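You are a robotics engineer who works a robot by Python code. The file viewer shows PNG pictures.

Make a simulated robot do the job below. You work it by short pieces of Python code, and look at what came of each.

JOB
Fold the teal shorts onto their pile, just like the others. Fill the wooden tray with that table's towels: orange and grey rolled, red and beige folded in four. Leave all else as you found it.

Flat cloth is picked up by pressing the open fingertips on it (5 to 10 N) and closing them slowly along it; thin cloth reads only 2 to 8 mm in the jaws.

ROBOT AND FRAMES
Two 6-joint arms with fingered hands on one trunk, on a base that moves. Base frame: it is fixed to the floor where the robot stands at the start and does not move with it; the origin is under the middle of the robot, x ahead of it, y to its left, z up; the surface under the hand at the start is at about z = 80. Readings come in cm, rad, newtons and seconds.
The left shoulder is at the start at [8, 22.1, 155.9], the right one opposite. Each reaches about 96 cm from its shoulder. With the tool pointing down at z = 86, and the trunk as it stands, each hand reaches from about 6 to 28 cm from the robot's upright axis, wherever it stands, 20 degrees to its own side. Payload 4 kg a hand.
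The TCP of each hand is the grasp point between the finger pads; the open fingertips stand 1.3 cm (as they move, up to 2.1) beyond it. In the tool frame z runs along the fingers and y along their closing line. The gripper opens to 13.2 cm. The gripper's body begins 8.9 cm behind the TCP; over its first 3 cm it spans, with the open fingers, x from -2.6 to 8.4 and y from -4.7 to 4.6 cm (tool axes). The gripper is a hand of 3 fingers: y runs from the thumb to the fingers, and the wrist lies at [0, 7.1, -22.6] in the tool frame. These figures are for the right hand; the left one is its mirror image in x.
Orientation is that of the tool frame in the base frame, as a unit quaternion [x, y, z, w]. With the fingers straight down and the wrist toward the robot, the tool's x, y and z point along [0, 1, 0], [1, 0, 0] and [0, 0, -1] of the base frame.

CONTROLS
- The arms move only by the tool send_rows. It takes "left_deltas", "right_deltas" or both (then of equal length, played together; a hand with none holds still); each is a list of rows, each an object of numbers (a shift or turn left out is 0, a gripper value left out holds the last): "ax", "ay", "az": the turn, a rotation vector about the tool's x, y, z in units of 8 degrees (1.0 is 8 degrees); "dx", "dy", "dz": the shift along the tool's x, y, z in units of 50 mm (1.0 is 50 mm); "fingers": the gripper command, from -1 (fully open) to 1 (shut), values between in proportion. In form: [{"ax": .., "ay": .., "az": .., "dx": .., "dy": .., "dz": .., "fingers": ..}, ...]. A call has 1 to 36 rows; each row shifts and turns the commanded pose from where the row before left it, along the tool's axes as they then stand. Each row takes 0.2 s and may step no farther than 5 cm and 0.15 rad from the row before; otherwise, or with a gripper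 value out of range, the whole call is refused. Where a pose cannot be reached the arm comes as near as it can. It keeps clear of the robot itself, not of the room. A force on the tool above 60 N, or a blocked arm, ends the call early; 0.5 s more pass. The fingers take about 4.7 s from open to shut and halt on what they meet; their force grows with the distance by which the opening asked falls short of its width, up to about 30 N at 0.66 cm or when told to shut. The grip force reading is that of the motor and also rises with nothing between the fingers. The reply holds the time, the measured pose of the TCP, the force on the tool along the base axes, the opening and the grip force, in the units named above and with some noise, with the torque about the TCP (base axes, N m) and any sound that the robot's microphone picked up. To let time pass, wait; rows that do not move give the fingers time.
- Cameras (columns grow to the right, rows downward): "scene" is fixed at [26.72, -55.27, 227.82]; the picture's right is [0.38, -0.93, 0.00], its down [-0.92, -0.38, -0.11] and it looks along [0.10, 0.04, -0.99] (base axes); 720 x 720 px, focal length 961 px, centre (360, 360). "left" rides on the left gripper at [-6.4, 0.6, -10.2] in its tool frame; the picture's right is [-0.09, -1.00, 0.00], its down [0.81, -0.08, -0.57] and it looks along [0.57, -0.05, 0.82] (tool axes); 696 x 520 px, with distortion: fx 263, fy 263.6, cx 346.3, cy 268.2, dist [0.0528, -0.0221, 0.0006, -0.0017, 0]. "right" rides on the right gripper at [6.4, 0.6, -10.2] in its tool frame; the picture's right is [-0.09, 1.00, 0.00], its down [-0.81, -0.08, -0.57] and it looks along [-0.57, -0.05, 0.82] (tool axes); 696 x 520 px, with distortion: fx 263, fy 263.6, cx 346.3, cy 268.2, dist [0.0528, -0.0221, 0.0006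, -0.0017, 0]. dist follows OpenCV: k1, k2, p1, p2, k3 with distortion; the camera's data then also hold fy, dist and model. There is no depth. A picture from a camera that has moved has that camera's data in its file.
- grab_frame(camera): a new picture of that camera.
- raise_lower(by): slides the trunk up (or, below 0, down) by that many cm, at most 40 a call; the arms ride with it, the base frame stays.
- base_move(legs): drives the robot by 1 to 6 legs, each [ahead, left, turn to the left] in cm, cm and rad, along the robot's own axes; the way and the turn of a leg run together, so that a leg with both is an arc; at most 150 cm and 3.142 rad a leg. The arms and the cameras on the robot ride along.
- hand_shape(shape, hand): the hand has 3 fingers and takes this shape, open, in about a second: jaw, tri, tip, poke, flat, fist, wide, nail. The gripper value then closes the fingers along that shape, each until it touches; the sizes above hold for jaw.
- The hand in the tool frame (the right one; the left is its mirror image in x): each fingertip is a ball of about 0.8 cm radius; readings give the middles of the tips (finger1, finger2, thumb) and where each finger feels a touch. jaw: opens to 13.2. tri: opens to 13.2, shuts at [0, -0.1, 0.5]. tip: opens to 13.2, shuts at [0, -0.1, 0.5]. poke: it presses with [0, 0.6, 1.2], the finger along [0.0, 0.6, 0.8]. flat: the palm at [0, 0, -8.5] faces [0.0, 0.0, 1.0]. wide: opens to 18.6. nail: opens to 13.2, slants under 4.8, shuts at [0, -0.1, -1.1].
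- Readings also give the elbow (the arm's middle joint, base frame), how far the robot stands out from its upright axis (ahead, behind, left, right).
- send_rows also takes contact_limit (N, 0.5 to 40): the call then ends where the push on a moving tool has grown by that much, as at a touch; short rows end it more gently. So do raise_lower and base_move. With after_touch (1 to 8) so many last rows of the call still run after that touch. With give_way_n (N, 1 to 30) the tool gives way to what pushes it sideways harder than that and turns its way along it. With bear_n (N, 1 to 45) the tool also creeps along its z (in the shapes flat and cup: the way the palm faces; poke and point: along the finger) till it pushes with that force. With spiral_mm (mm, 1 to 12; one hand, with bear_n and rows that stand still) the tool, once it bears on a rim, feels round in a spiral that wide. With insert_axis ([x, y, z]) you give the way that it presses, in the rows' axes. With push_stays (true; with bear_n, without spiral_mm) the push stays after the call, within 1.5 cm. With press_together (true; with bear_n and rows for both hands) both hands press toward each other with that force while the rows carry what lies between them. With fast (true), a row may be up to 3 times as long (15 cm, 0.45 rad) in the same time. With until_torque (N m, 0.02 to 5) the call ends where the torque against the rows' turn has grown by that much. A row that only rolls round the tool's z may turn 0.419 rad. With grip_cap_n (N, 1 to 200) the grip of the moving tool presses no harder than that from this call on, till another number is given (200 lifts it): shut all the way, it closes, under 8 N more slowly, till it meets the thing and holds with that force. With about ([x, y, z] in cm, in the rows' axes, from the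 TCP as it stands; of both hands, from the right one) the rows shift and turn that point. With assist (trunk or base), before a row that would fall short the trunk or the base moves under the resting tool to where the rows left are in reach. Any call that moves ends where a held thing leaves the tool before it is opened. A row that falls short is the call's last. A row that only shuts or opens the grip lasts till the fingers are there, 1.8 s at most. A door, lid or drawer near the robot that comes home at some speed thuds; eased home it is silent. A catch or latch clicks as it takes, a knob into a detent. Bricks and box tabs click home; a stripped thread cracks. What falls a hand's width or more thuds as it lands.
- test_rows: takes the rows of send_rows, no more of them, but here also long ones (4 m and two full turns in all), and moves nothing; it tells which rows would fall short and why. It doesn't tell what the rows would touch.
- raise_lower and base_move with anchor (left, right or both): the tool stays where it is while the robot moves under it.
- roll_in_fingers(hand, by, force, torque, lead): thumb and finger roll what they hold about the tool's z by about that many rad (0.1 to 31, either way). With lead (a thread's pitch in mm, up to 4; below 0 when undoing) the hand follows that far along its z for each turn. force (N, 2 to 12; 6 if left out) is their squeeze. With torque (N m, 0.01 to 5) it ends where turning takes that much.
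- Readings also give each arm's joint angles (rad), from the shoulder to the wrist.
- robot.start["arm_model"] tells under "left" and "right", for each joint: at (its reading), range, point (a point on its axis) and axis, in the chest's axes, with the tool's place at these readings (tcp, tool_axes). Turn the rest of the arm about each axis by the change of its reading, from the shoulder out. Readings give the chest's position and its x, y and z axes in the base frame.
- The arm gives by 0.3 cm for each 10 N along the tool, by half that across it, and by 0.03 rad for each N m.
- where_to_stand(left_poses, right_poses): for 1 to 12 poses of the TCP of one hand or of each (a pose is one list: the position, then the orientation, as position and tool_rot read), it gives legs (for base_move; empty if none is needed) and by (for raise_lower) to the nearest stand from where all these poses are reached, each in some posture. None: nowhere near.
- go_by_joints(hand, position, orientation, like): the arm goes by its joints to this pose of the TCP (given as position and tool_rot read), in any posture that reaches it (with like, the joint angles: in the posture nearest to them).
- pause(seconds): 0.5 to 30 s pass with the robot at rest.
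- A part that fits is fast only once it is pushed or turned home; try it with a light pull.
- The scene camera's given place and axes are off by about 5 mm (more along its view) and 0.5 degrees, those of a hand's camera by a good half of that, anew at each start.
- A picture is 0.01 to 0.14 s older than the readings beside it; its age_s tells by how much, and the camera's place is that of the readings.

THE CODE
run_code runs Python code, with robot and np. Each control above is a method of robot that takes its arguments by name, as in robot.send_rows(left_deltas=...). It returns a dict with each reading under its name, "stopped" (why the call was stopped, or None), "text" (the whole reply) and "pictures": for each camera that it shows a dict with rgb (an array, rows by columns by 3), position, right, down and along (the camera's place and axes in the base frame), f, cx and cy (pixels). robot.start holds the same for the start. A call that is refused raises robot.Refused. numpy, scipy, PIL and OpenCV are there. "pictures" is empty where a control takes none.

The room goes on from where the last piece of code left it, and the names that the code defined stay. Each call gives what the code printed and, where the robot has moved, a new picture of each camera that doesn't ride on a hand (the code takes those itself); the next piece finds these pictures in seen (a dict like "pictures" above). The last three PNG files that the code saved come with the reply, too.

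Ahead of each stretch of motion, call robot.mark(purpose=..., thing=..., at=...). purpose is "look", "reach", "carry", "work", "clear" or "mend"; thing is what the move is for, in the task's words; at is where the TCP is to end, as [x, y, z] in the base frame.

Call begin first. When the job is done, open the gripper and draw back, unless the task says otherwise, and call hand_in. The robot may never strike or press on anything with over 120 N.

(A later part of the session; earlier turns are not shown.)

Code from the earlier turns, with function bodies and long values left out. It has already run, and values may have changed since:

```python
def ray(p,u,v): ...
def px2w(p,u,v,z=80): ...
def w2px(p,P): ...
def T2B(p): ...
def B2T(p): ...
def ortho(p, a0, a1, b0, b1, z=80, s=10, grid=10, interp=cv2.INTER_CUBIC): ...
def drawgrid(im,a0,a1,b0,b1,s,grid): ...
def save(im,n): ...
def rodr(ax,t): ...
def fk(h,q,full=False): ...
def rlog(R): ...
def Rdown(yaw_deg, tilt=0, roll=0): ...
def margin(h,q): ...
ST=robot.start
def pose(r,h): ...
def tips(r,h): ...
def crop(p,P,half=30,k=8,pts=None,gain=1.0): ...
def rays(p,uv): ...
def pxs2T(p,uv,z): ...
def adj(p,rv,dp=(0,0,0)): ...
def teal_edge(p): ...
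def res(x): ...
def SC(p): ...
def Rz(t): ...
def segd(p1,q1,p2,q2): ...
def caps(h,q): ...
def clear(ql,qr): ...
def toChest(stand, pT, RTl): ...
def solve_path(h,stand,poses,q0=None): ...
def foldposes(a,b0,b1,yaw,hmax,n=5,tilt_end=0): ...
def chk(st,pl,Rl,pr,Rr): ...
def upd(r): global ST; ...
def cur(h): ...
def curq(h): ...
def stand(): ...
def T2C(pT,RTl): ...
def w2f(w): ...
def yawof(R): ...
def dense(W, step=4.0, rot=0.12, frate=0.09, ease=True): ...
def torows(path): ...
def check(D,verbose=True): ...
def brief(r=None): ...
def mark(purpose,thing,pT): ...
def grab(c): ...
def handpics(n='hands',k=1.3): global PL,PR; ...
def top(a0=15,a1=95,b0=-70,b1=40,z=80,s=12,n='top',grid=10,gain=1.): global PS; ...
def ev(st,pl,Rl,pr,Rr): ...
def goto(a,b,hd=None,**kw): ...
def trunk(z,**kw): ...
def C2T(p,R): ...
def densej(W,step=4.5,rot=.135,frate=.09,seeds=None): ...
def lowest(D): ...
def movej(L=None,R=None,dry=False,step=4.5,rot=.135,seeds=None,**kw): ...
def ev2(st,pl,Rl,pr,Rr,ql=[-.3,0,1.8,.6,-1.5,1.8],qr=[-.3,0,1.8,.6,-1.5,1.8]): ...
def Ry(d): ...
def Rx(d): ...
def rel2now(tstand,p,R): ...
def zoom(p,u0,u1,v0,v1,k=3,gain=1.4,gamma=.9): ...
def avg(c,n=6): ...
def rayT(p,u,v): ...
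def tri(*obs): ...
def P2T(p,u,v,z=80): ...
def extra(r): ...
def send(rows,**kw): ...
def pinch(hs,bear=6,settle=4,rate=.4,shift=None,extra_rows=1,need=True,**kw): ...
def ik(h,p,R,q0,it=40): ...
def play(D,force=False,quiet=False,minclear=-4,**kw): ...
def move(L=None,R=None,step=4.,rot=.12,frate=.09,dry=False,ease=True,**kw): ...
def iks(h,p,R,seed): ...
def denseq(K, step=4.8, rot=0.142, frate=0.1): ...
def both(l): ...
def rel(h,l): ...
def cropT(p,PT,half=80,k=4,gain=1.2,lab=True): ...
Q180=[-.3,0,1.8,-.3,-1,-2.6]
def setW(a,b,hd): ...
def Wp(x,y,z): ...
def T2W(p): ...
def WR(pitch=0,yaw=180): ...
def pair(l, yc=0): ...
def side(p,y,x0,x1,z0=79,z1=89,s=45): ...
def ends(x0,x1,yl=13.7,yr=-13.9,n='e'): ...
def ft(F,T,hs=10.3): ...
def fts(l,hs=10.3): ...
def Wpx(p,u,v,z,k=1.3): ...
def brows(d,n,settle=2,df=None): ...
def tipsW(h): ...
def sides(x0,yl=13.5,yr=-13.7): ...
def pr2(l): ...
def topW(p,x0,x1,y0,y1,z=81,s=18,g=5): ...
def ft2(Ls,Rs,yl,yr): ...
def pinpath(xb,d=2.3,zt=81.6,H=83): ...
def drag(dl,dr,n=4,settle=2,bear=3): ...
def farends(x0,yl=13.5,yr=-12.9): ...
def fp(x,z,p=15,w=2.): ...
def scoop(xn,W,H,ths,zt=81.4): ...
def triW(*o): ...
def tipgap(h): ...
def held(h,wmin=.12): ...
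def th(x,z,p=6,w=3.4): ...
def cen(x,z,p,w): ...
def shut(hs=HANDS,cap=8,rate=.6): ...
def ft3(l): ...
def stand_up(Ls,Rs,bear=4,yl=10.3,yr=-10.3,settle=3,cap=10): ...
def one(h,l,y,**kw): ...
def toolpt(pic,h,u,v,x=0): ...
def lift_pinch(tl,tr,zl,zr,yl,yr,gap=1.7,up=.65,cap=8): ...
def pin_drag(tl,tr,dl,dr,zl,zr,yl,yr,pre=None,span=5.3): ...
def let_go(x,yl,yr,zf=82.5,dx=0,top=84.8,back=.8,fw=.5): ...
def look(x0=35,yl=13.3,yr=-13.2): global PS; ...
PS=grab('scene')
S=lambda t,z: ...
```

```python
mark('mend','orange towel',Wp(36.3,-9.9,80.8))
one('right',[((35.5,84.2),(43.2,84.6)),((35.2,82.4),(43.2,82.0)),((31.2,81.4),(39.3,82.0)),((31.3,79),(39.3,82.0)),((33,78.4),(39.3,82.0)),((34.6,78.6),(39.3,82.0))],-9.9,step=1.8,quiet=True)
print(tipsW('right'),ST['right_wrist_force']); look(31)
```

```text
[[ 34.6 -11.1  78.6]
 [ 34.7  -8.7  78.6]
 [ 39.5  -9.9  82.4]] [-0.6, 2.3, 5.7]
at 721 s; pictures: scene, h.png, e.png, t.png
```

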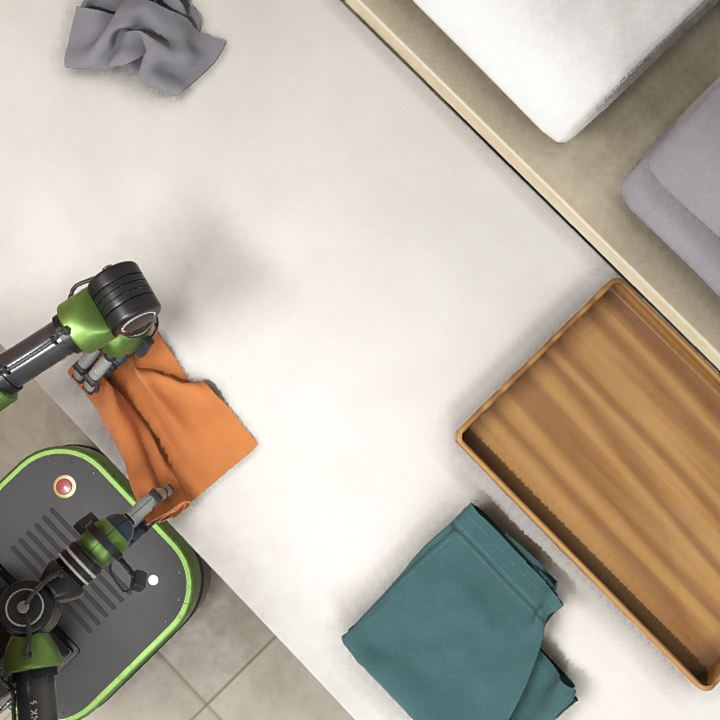

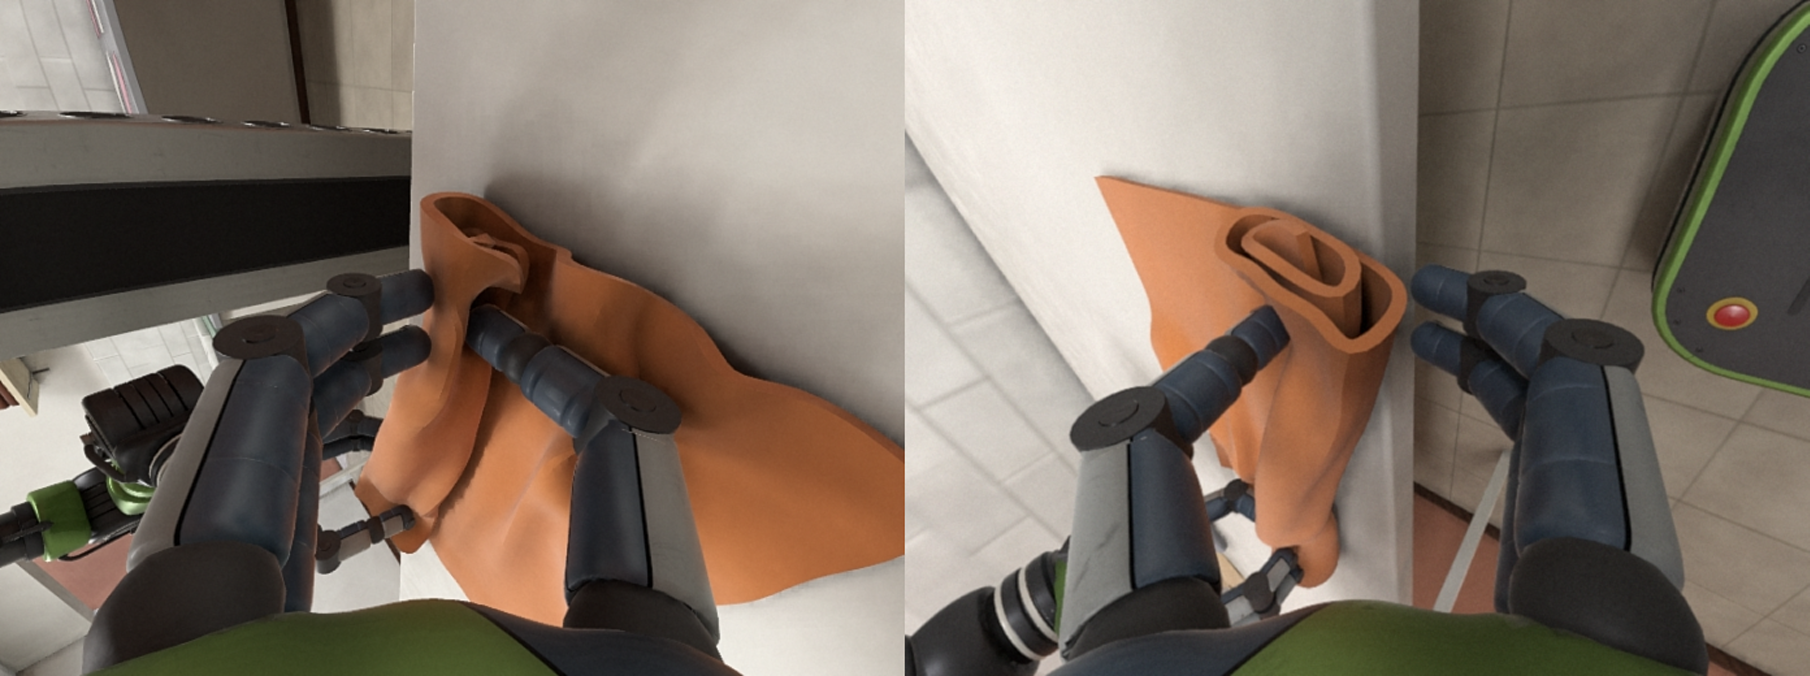

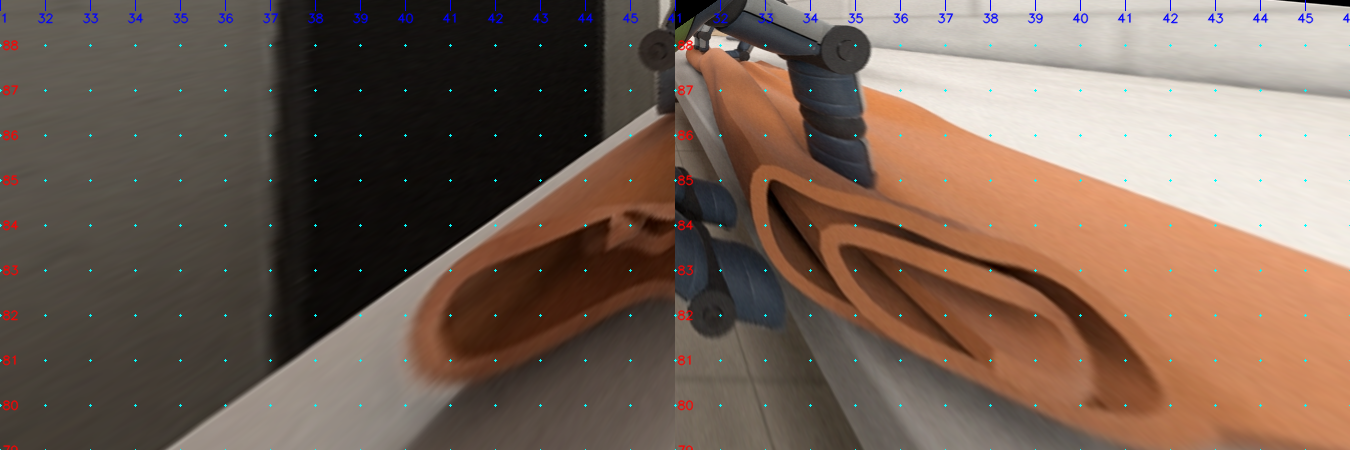

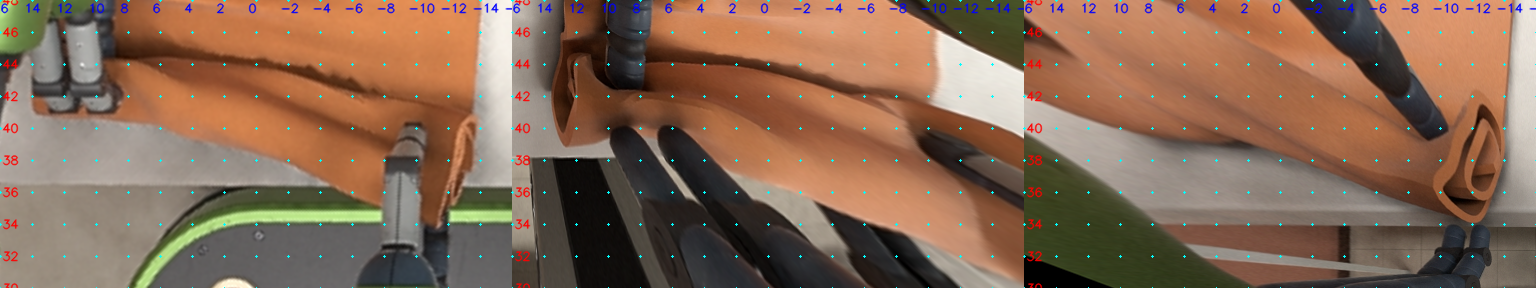

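```python
mark('work','orange towel',Wp(43.7,-9.9,83.5))
one('right',[((35.0,79.8),(39.3,82.0)),((35.3,81),(39.3,82.0)),((36.1,82.2),(39.3,82.0)),((37.1,82.9),(39.3,82.05))],-9.7,step=1.2,quiet=True,frate=.07)
shut(['right'],cap=8); held('right'); handpics('h0')
move(R=[(Wp(39.3,-9.8,84),WR(-33)),(Wp(41.2,-9.9,84.3),WR(-46)),(Wp(43.6,-10,83.6),WR(-59))],L=[(Wp(43.5,9.55,83.6),WR(-52)),(Wp(43.6,9.55,83.7),WR(-55)),(Wp(44,9.55,83.6),WR(-59))],step=1.5,quiet=True)
print(tipsW('left'),tipsW('right')); look(35)
```

```text
L [25.9 -3.9 83.4] yaw -180 z [-0.77 -0.   -0.64] w 1.64 g 7.7 F [ 1.4 -0.4  1.8] tipz [84.  84.1 82.1]
R [ 20.8 -23.2  82.9] yaw -180 z [-0.36 -0.   -0.93] w 1.76 g 8.6 F [ 1.1 -0.4  2.8] tipz [82.9 83.  82.2]
t 725.1 stand [-17.6 -14.4   0.1 138.5] stopped: None
[2.88]
[[42.8 10.8 84.5]
 [43.   8.4 84.4]
 [44.6  9.6 82.2]] [[ 42.4 -11.1  84.3]
 [ 42.5  -8.9  84.5]
 [ 44.1 -10.   82. ]]
at 727 s; pictures: scene, h.png, e.png, t.png
```

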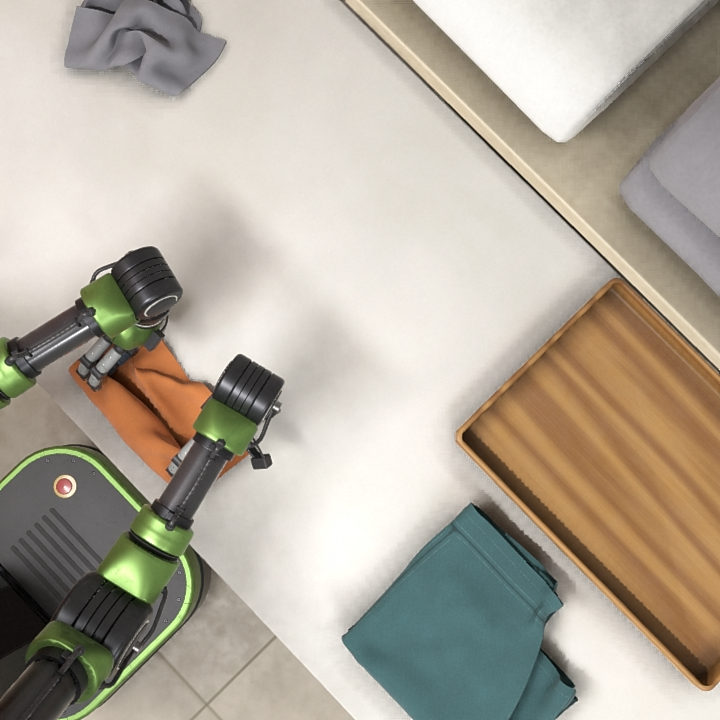

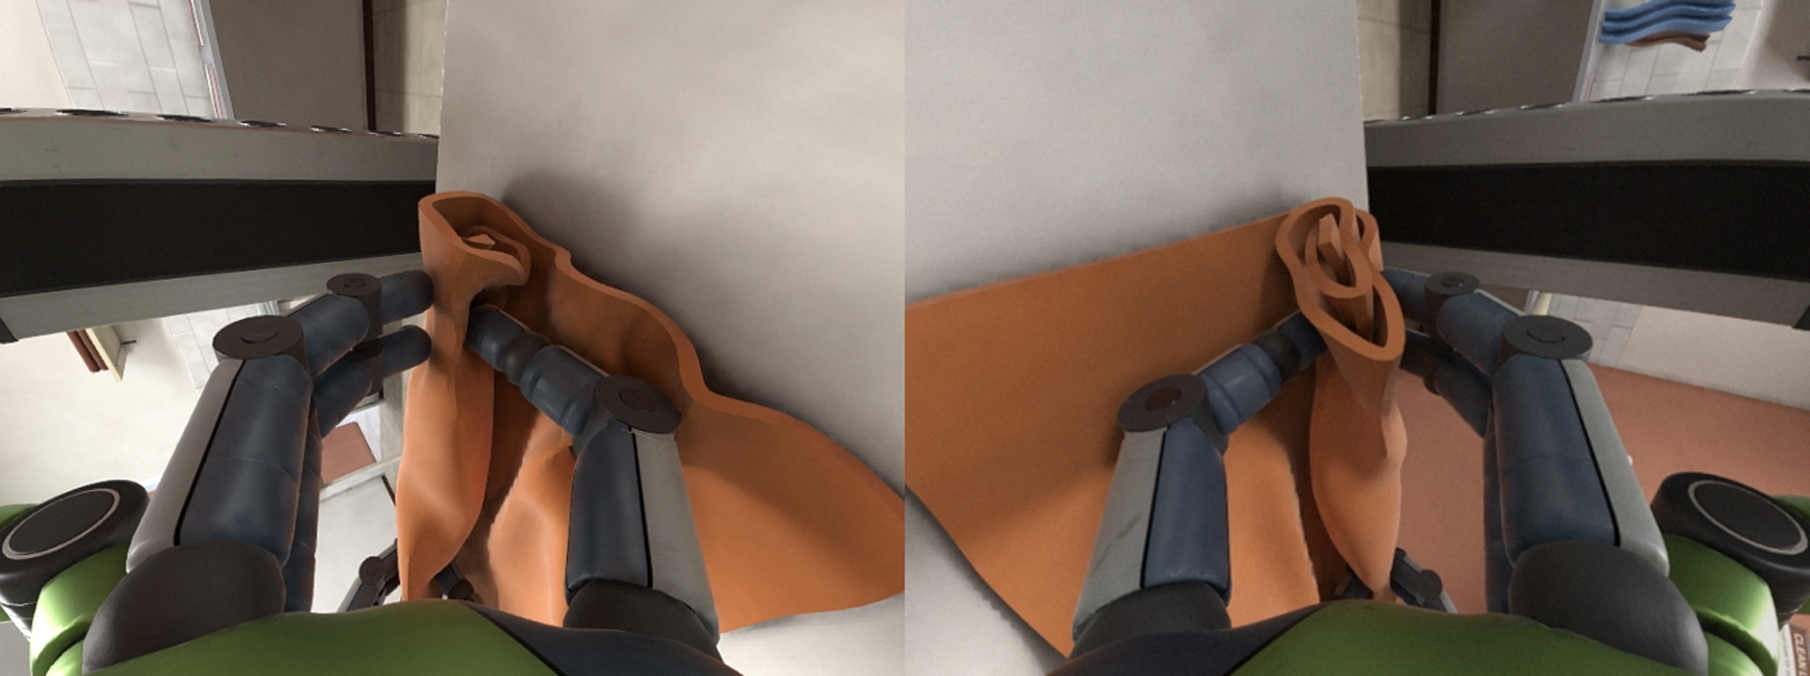

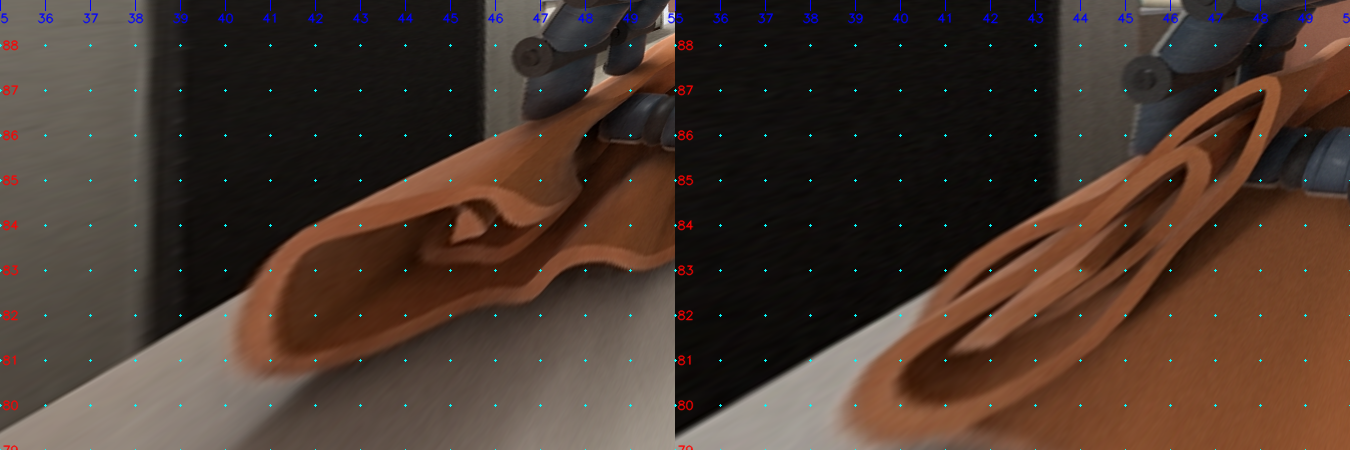

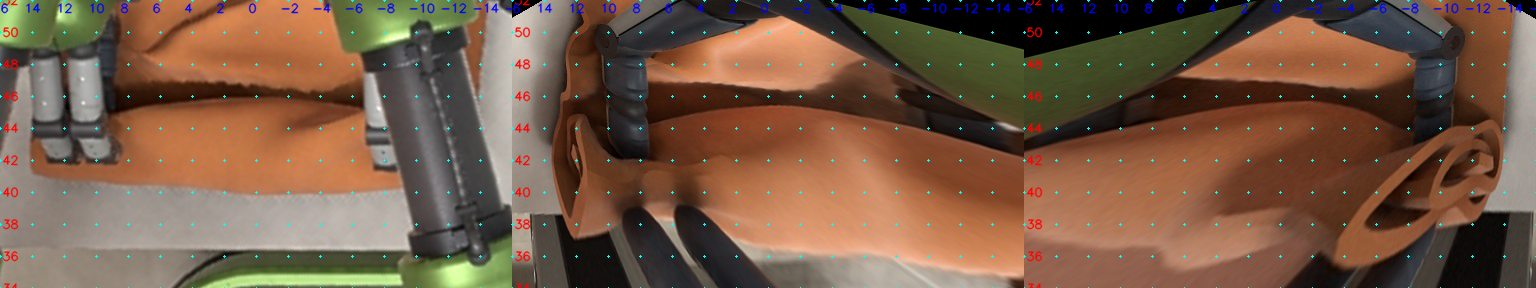

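```python
mark('work','orange towel',Wp(43.3,-9.95,85.8))
move(**pr2([(44.5,44.6,83.45,-58,9.55,-10)]),step=1.2,quiet=True)
S=lambda x,z,f:[((x-.9,84.0),(x+1.2,81.9)),((x-.3,z+.3),(x+2.8,81.9)),((x-.1,z),(x+f,82.0)),((x-.7,85),(x+f-.2,85.3)),((x-4.5,85.6),(x+1.3,85.6))]
move(**ft2(S(44.5,83.1,4.0),S(44.6,83.2,5.0),9.55,-10),step=1.6,quiet=True)
look(36); save(topW(PS,34,62,-17,17,81.3,24,2),'top')
```

```text
at 732 s; pictures: scene, e.png, t.png, top.png
```

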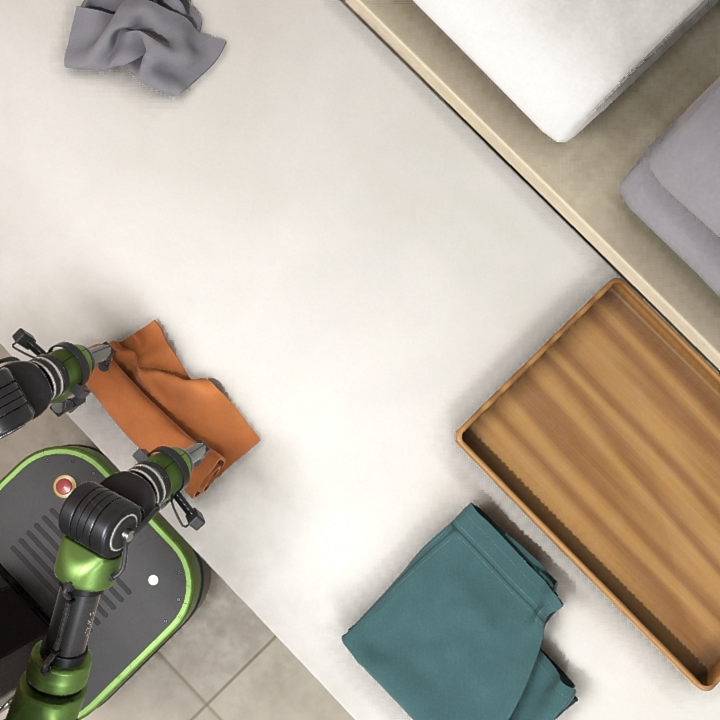

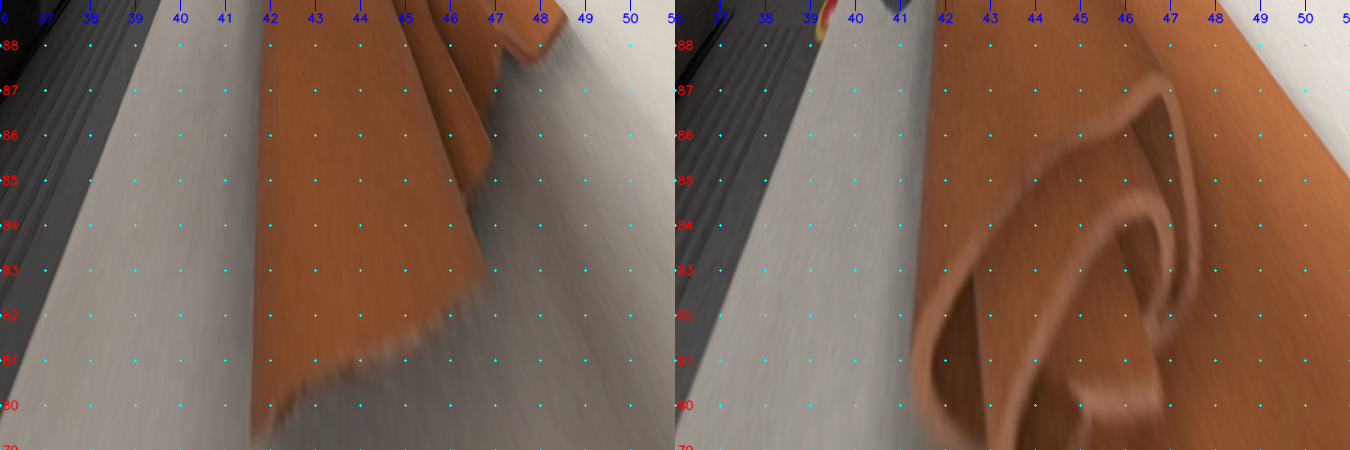

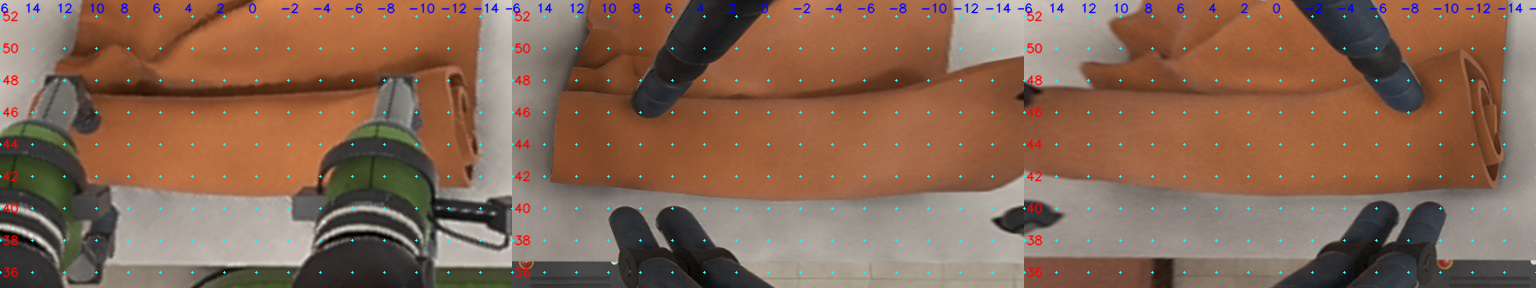

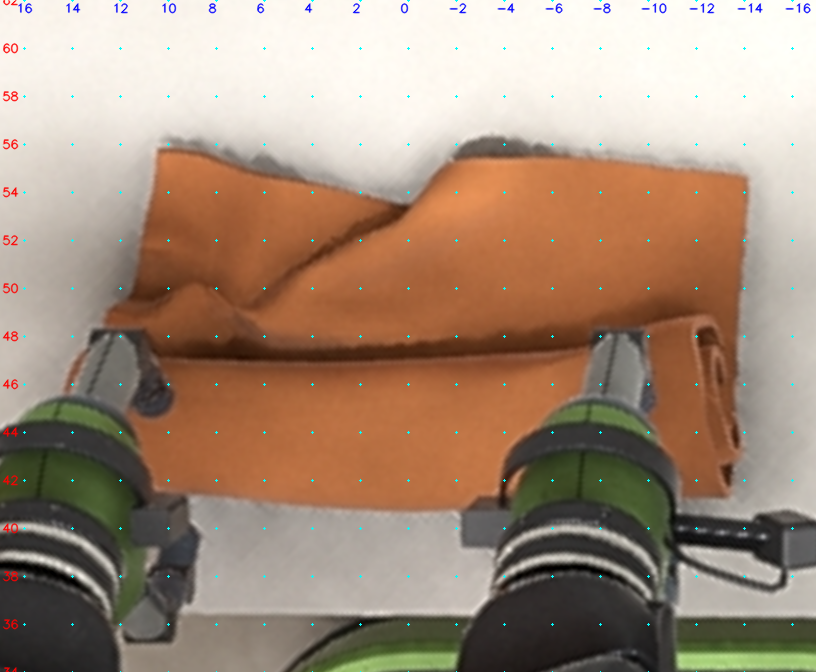

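```python
mark('work','orange towel',Wp(36.5,-9.6,80.8))
def pin_drag(tl,tr,dl,dr,zl,zr,yl,yr,pre=None,span=5.8,xo=32.2):
    S=lambda t,d,z:(pre(t) if pre else [])+[((t-span,z+1.2),(t,z)),((min(t-d-span-.3,xo+.6),81.5),(t-d,z)),((xo,79.3),(t-d,z)),((34.6,78.7),(t-d,z))]
    move(**ft2(S(tl,dl,zl),S(tr,dr,zr),yl,yr),step=1.8,quiet=True)
    print(tipsW('left'),tipsW('right'),ST['left_wrist_force'],ST['right_wrist_force'])
pin_drag(45.6,46.2,6.9,7.0,82.1,82.1,9.2,-9.5,span=6.6)
look(31)
```

```text
[[34.5 10.4 78.8]
 [34.5  8.  78.9]
 [38.8  9.2 82.5]] [[ 34.5 -10.7  78.8]
 [ 34.4  -8.2  78.7]
 [ 39.4  -9.5  82.6]] [0.4, 1.6, 1.1] [-1.2, 0.9, 7.7]
at 735 s; pictures: scene, h.png, e.png, t.png
```

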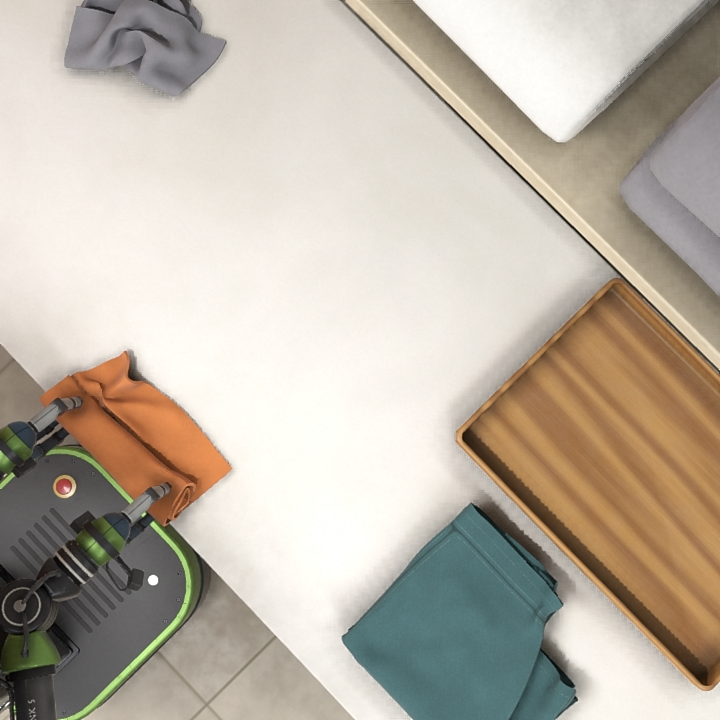

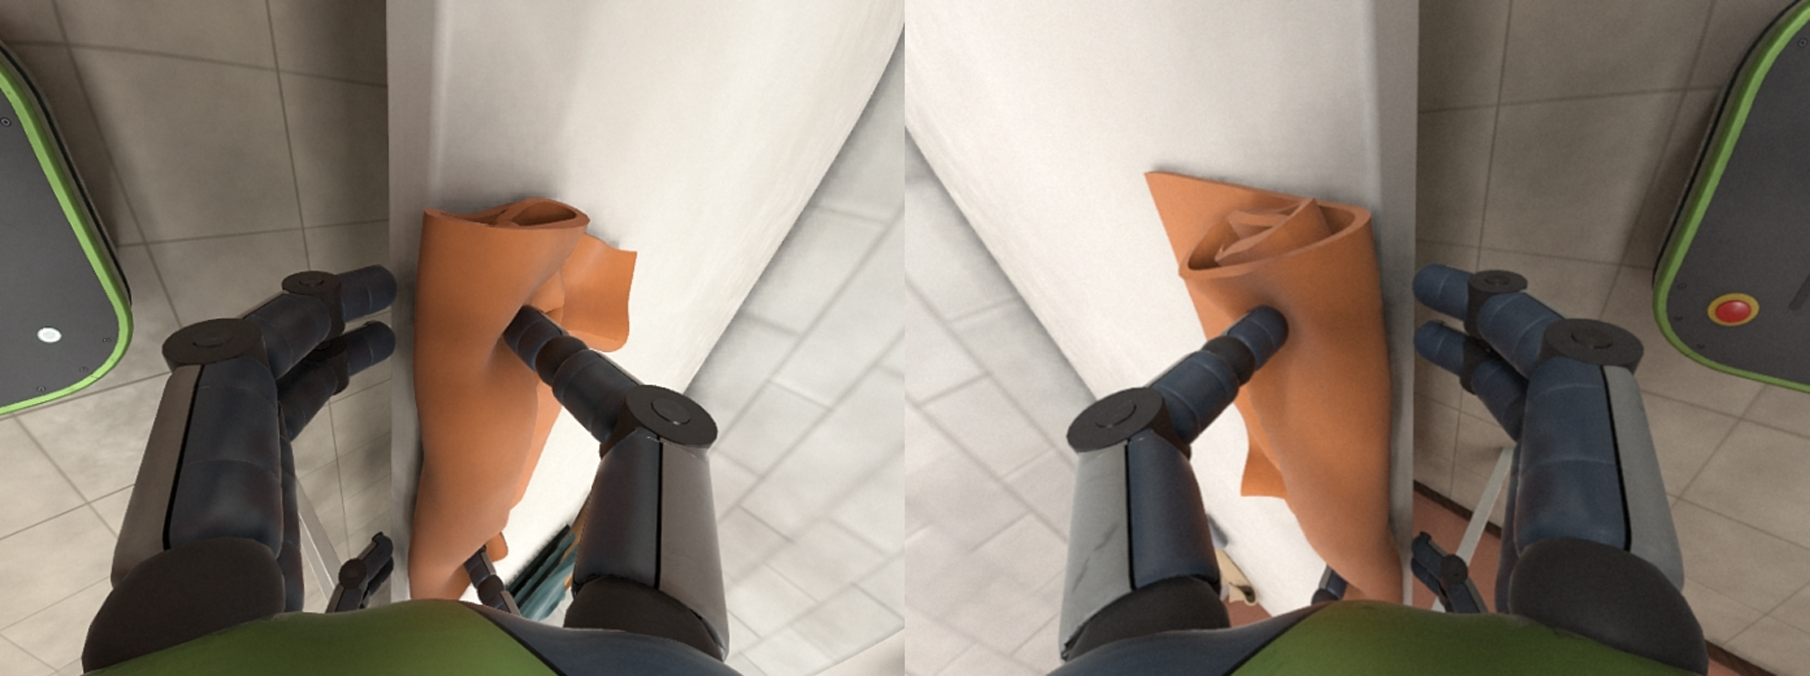

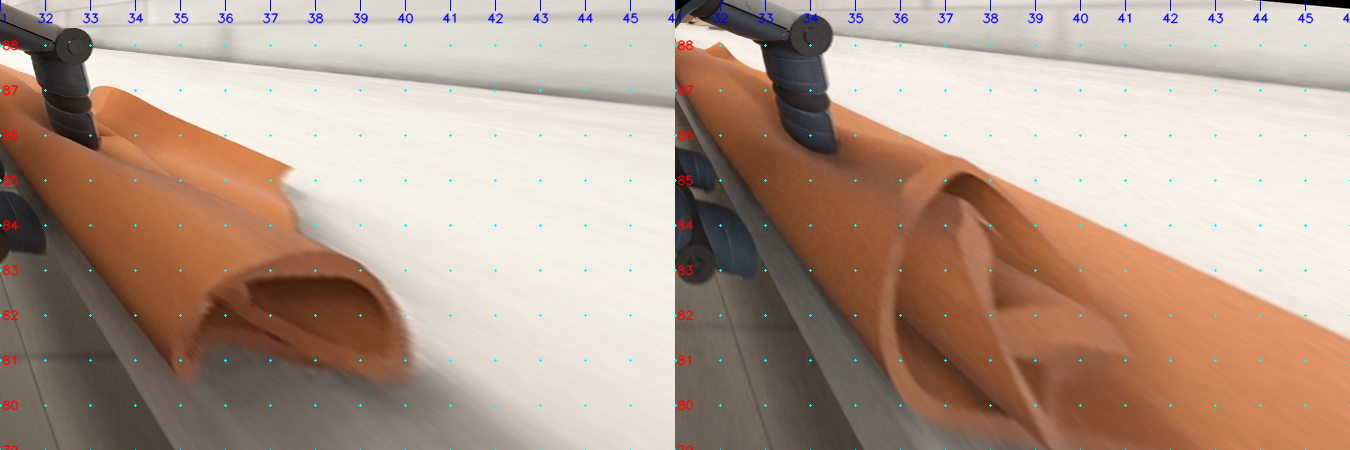

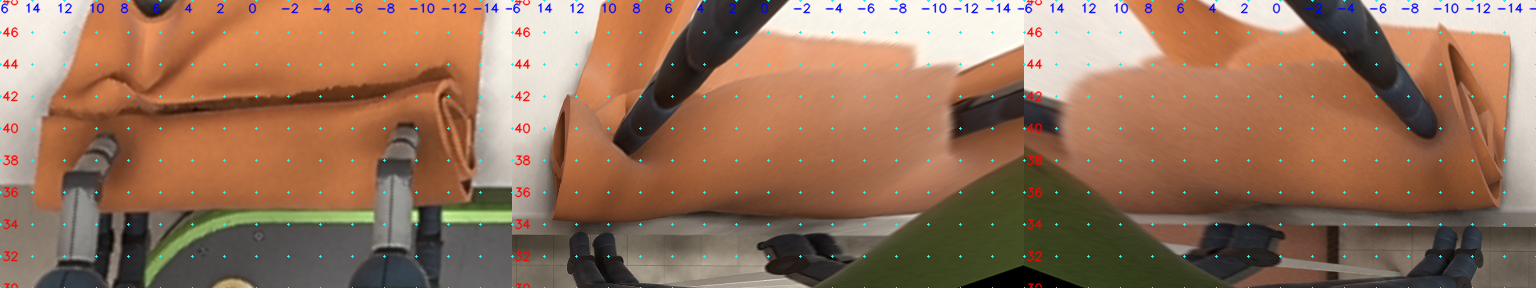

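```python
mark('work','orange towel',Wp(44,-9.6,83.7))
S=lambda t0,t:[((34.7,78.9),(t,82.1)),((35.05,79.9),(t,82.1)),((35.3,81),(t,82.1)),((35.9,82.1),(t,82.1)),((t-2.25,82.9),(t,82.15))]
move(**ft2(S(38.7,38.6),S(39.2,38.6),9.2,-9.5),step=1.2,quiet=True,frate=.07,grip_cap_n=8)
shut(cap=8); held('left'); held('right'); handpics('h0')
move(**pr2([(38.8,38.9,84.1,-33,9.22,-9.52),(40.8,41.2,84.5,-46,9.25,-9.55),(43.5,44.2,83.8,-59,9.25,-9.55)]),step=1.5,quiet=True)
print(tipsW('left'),tipsW('right')); look(35)
```

```text
L [20.2 -4.3 82.8] yaw -180 z [-0.32  0.   -0.95] w 2.07 g 7.7 F [ 1.  -0.5  2.1] tipz [82.8 82.9 81.9]
R [ 20.3 -22.9  83.2] yaw -179 z [-0.31  0.01 -0.95] w 2.18 g 7.6 F [ 1.4 -0.7  7.3] tipz [83.1 83.2 82.2]
t 740.3 stand [-17.6 -14.4   0.1 138.5] stopped: None
[3.3, 3.31]
[[42.3 10.4 85. ]
 [42.3  8.1 84.9]
 [44.   9.2 82.2]] [[ 43.1 -10.8  83.9]
 [ 43.1  -8.4  83.9]
 [ 44.7  -9.7  81.6]]
at 743 s; pictures: scene, h.png, e.png, t.png
```

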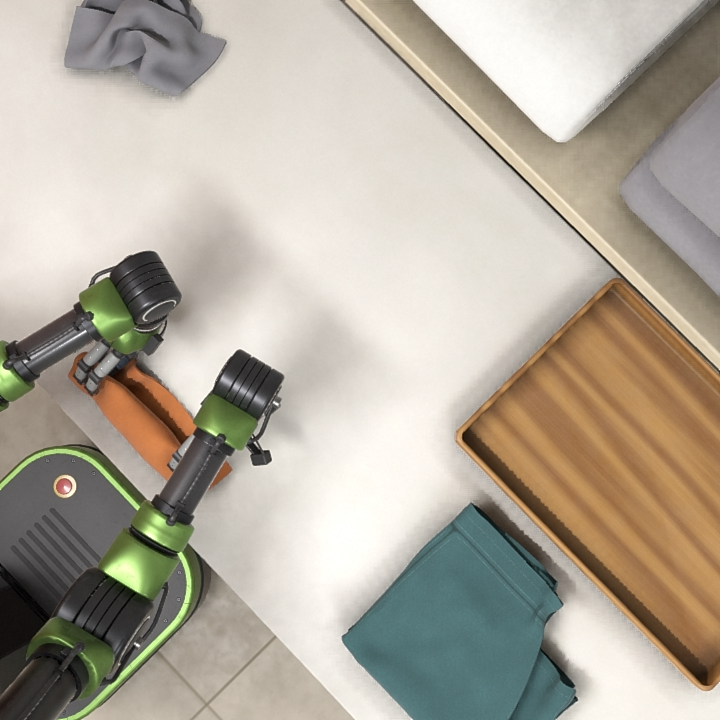

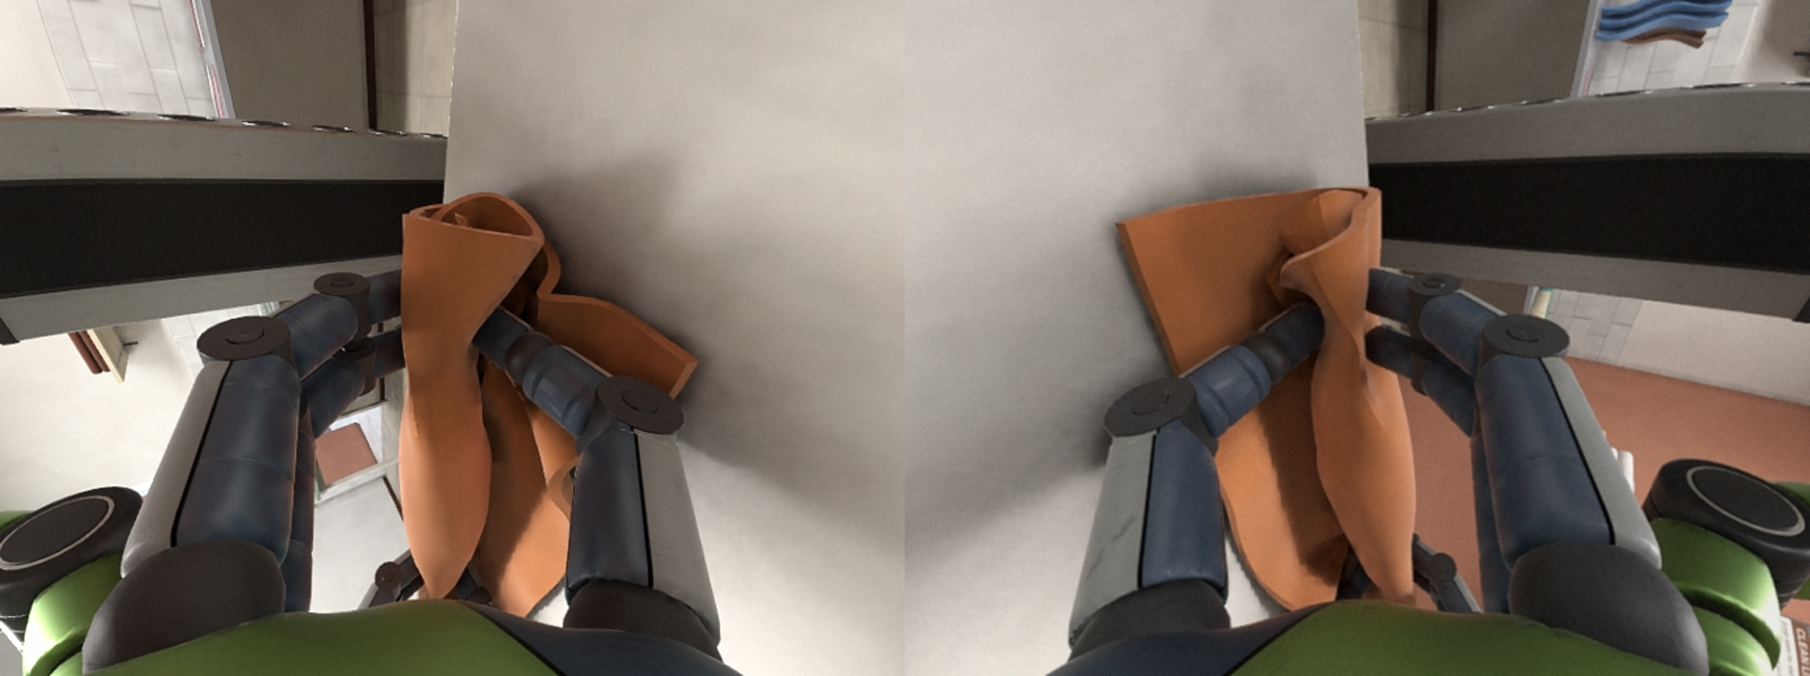

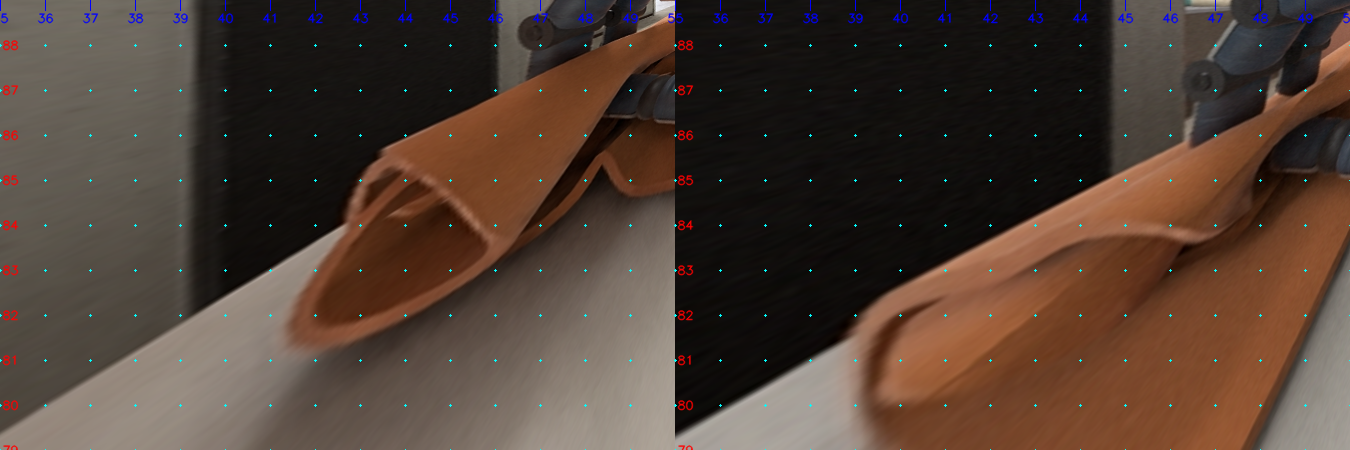

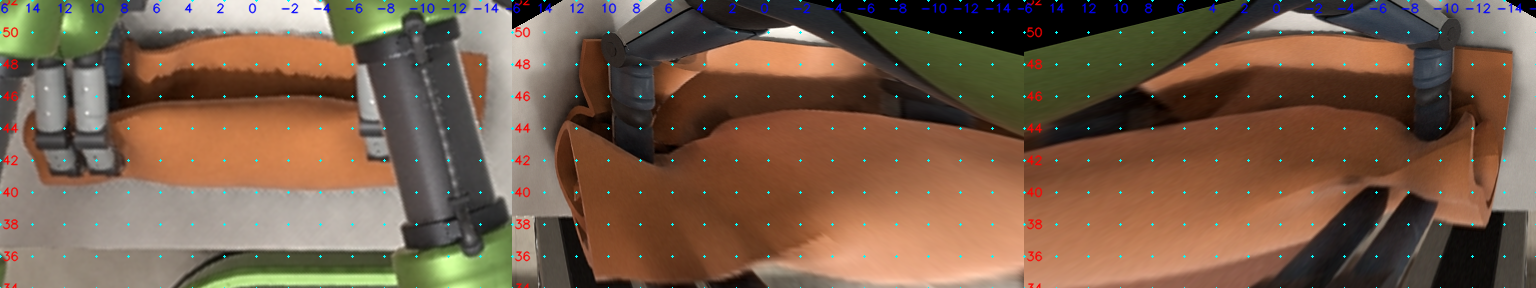

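```python
mark('work','orange towel',Wp(49.5,-9.6,84.4))
Ls=[((43.1,84.7),(45.7,82.1)),((44.5,84.1),(48.3,82.4)),((46.4,83.8),(50.8,83.1)),((47.6,83.7),(52,84))]
Rs=[((43.8,84.1),(46.3,81.9)),((45.0,83.9),(48.9,82.2)),((46.8,83.7),(51.3,83)),((48.0,83.6),(52.4,84))]
move(**ft2(Ls,Rs,9.25,-9.55),step=1.4,quiet=True)
look(38); save(topW(PS,34,58,-17,17,81.5,24,2),'top')
```

```text
at 746 s; pictures: scene, e.png, t.png, top.png
```

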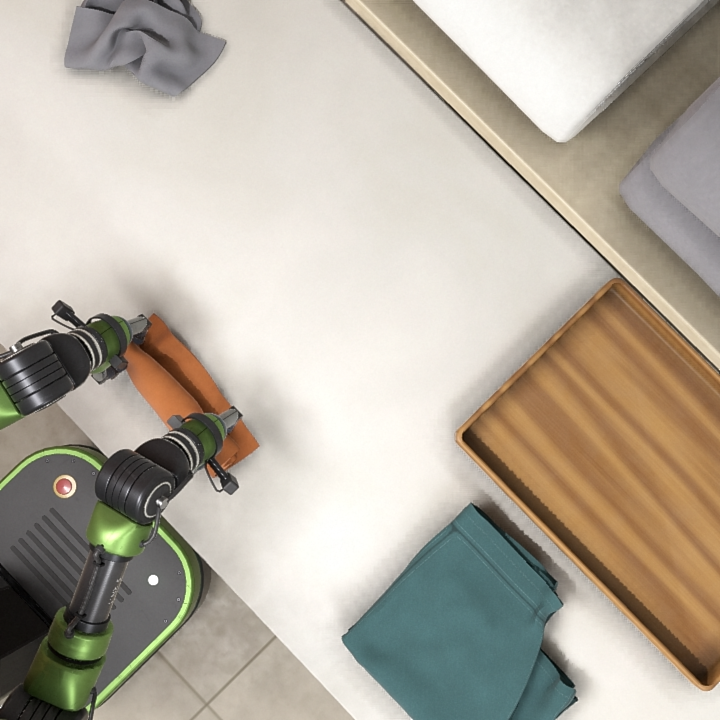

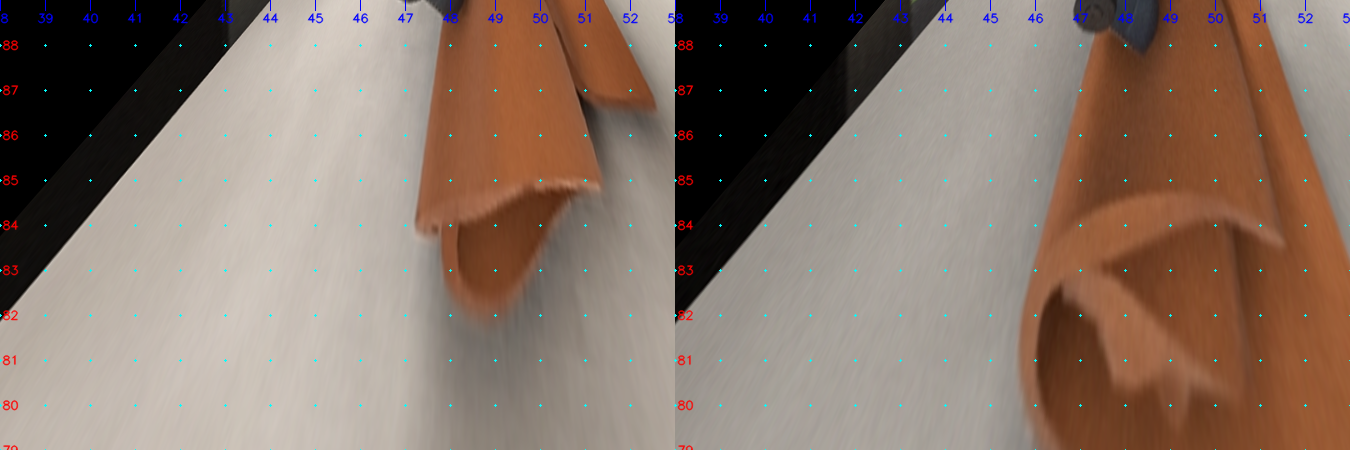

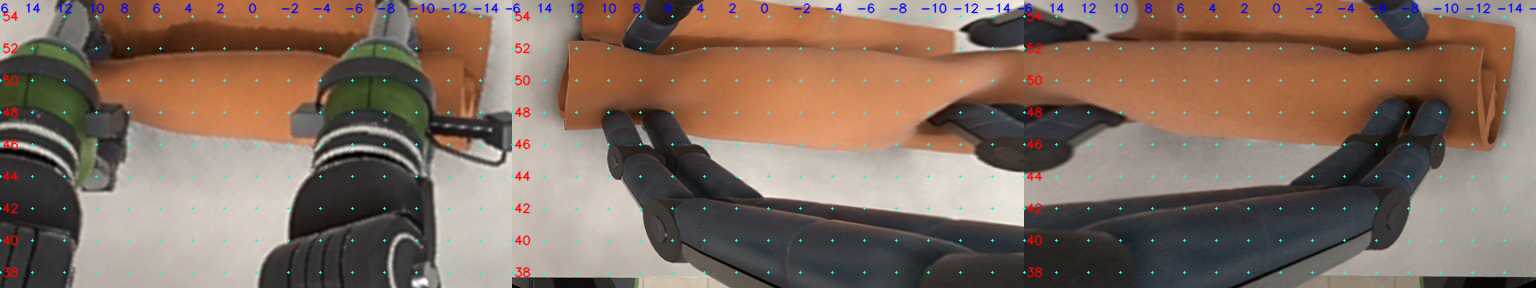

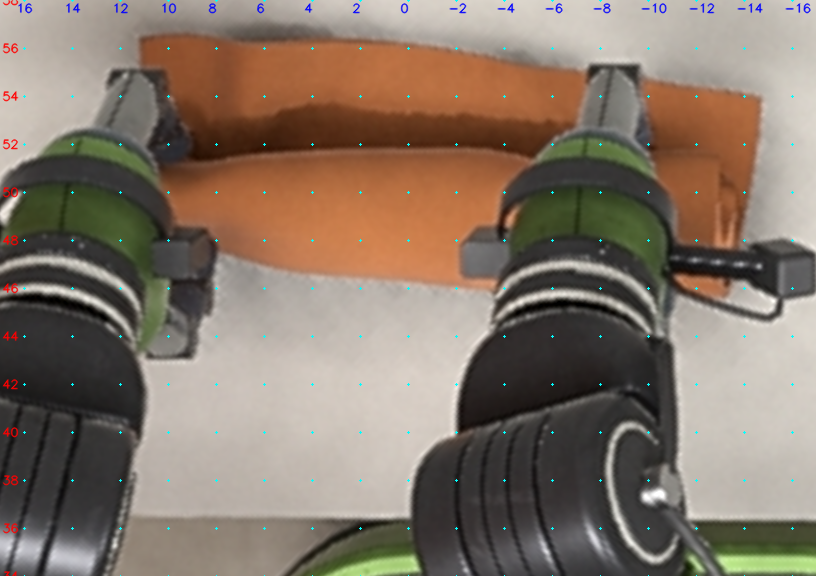

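```python
for ch in (130,134,138.5):
  for x,z,p in ((52,84.3,-55),(55,84.3,-55),(58,84.3,-55),(58,84.3,-45),(61,84.3,-45),(64,84.3,-35),(54,92,-40),(76,84,10),(80,84,25)):
    o=ev2((0,0,0,ch),[x,9.4,z],Ry(-p)@Rdown(180),[x,-9.4,z],Ry(-p)@Rdown(180),Q180,Q180)
    print(ch,x,z,p,o[:4])
top(15,100,-105,-40,z=84,s=10,n='top')
```

```text
130 52 84.3 -55 (5.8, 0.04, 0.05, [-0.21, 0.64, 1.07, 0.06, -1.96, -2.92])
130 55 84.3 -55 (5.8, 0.07, 0.08, [-0.2, 0.75, 0.87, 0.05, -1.87, -2.93])
130 58 84.3 -55 (5.8, 0.05, 0.06, [-0.19, 0.91, 0.56, 0.05, -1.73, -2.95])
130 58 84.3 -45 (5.8, 0.07, 0.07, [-0.2, 0.73, 0.97, 0.02, -1.79, -2.94])
130 61 84.3 -45 (5.8, 0.05, 0.06, [-0.19, 0.86, 0.72, 0.02, -1.67, -2.95])
130 64 84.3 -35 (5.8, 0.06, 0.06, [-0.2, 0.82, 0.85, -0.02, -1.59, -2.95])
130 54 92 -40 (False, False)
130 76 84 10 (5.8, 0.12, 0.13, [-0.22, 0.6, 1.19, -0.21, -0.94, -2.88])
130 80 84 25 (5.8, 0.24, 0.25, [-0.22, 0.56, 1.16, -0.35, -0.62, -2.76])
134 52 84.3 -55 (5.8, 0.08, 0.09, [-0.21, 0.64, 0.94, 0.06, -1.84, -2.92])
134 55 84.3 -55 (5.8, 0.06, 0.07, [-0.2, 0.78, 0.7, 0.05, -1.74, -2.94])
134 58 84.3 -55 (False, False)
134 58 84.3 -45 (5.8, 0.06, 0.07, [-0.2, 0.74, 0.84, 0.02, -1.66, -2.94])
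134 61 84.3 -45 (5.8, 0.05, 0.06, [-0.19, 0.91, 0.52, 0.02, -1.51, -2.95])
134 64 84.3 -35 (5.8, 0.06, 0.06, [-0.2, 0.83, 0.71, -0.02, -1.46, -2.94])
134 54 92 -40 (5.8, 0.05, 0.05, [-0.22, 0.57, 1.39, -0.0, -1.96, -2.92])
134 76 84 10 (5.8, 0.15, 0.16, [-0.22, 0.59, 1.09, -0.22, -0.83, -2.85])
134 80 84 25 (5.8, 0.32, 0.34, [-0.22, 0.56, 1.04, -0.42, -0.51, -2.68])
138.5 52 84.3 -55 (5.8, 0.07, 0.08, [-0.21, 0.68, 0.75, 0.05, -1.68, -2.93])
138.5 55 84.3 -55 (True, False)
138.5 58 84.3 -55 (False, False)
138.5 58 84.3 -45 (5.8, 0.06, 0.07, [-0.2, 0.78, 0.62, 0.02, -1.49, -2.94])
138.5 61 84.3 -45 (False, False)
138.5 64 84.3 -35 (5.8, 0.06, 0.07, [-0.2, 0.92, 0.4, -0.02, -1.24, -2.94])
138.5 54 92 -40 (5.8, 0.08, 0.09, [-0.22, 0.54, 1.3, -0.0, -1.84, -2.92])
138.5 76 84 10 (5.8, 0.2, 0.21, [-0.22, 0.6, 0.94, -0.26, -0.7, -2.8])
138.5 80 84 25 (5.8, 0.49, 0.51, [-0.22, 0.59, 0.86, -0.57, -0.38, -2.51])
at 746 s; pictures: top.png
```

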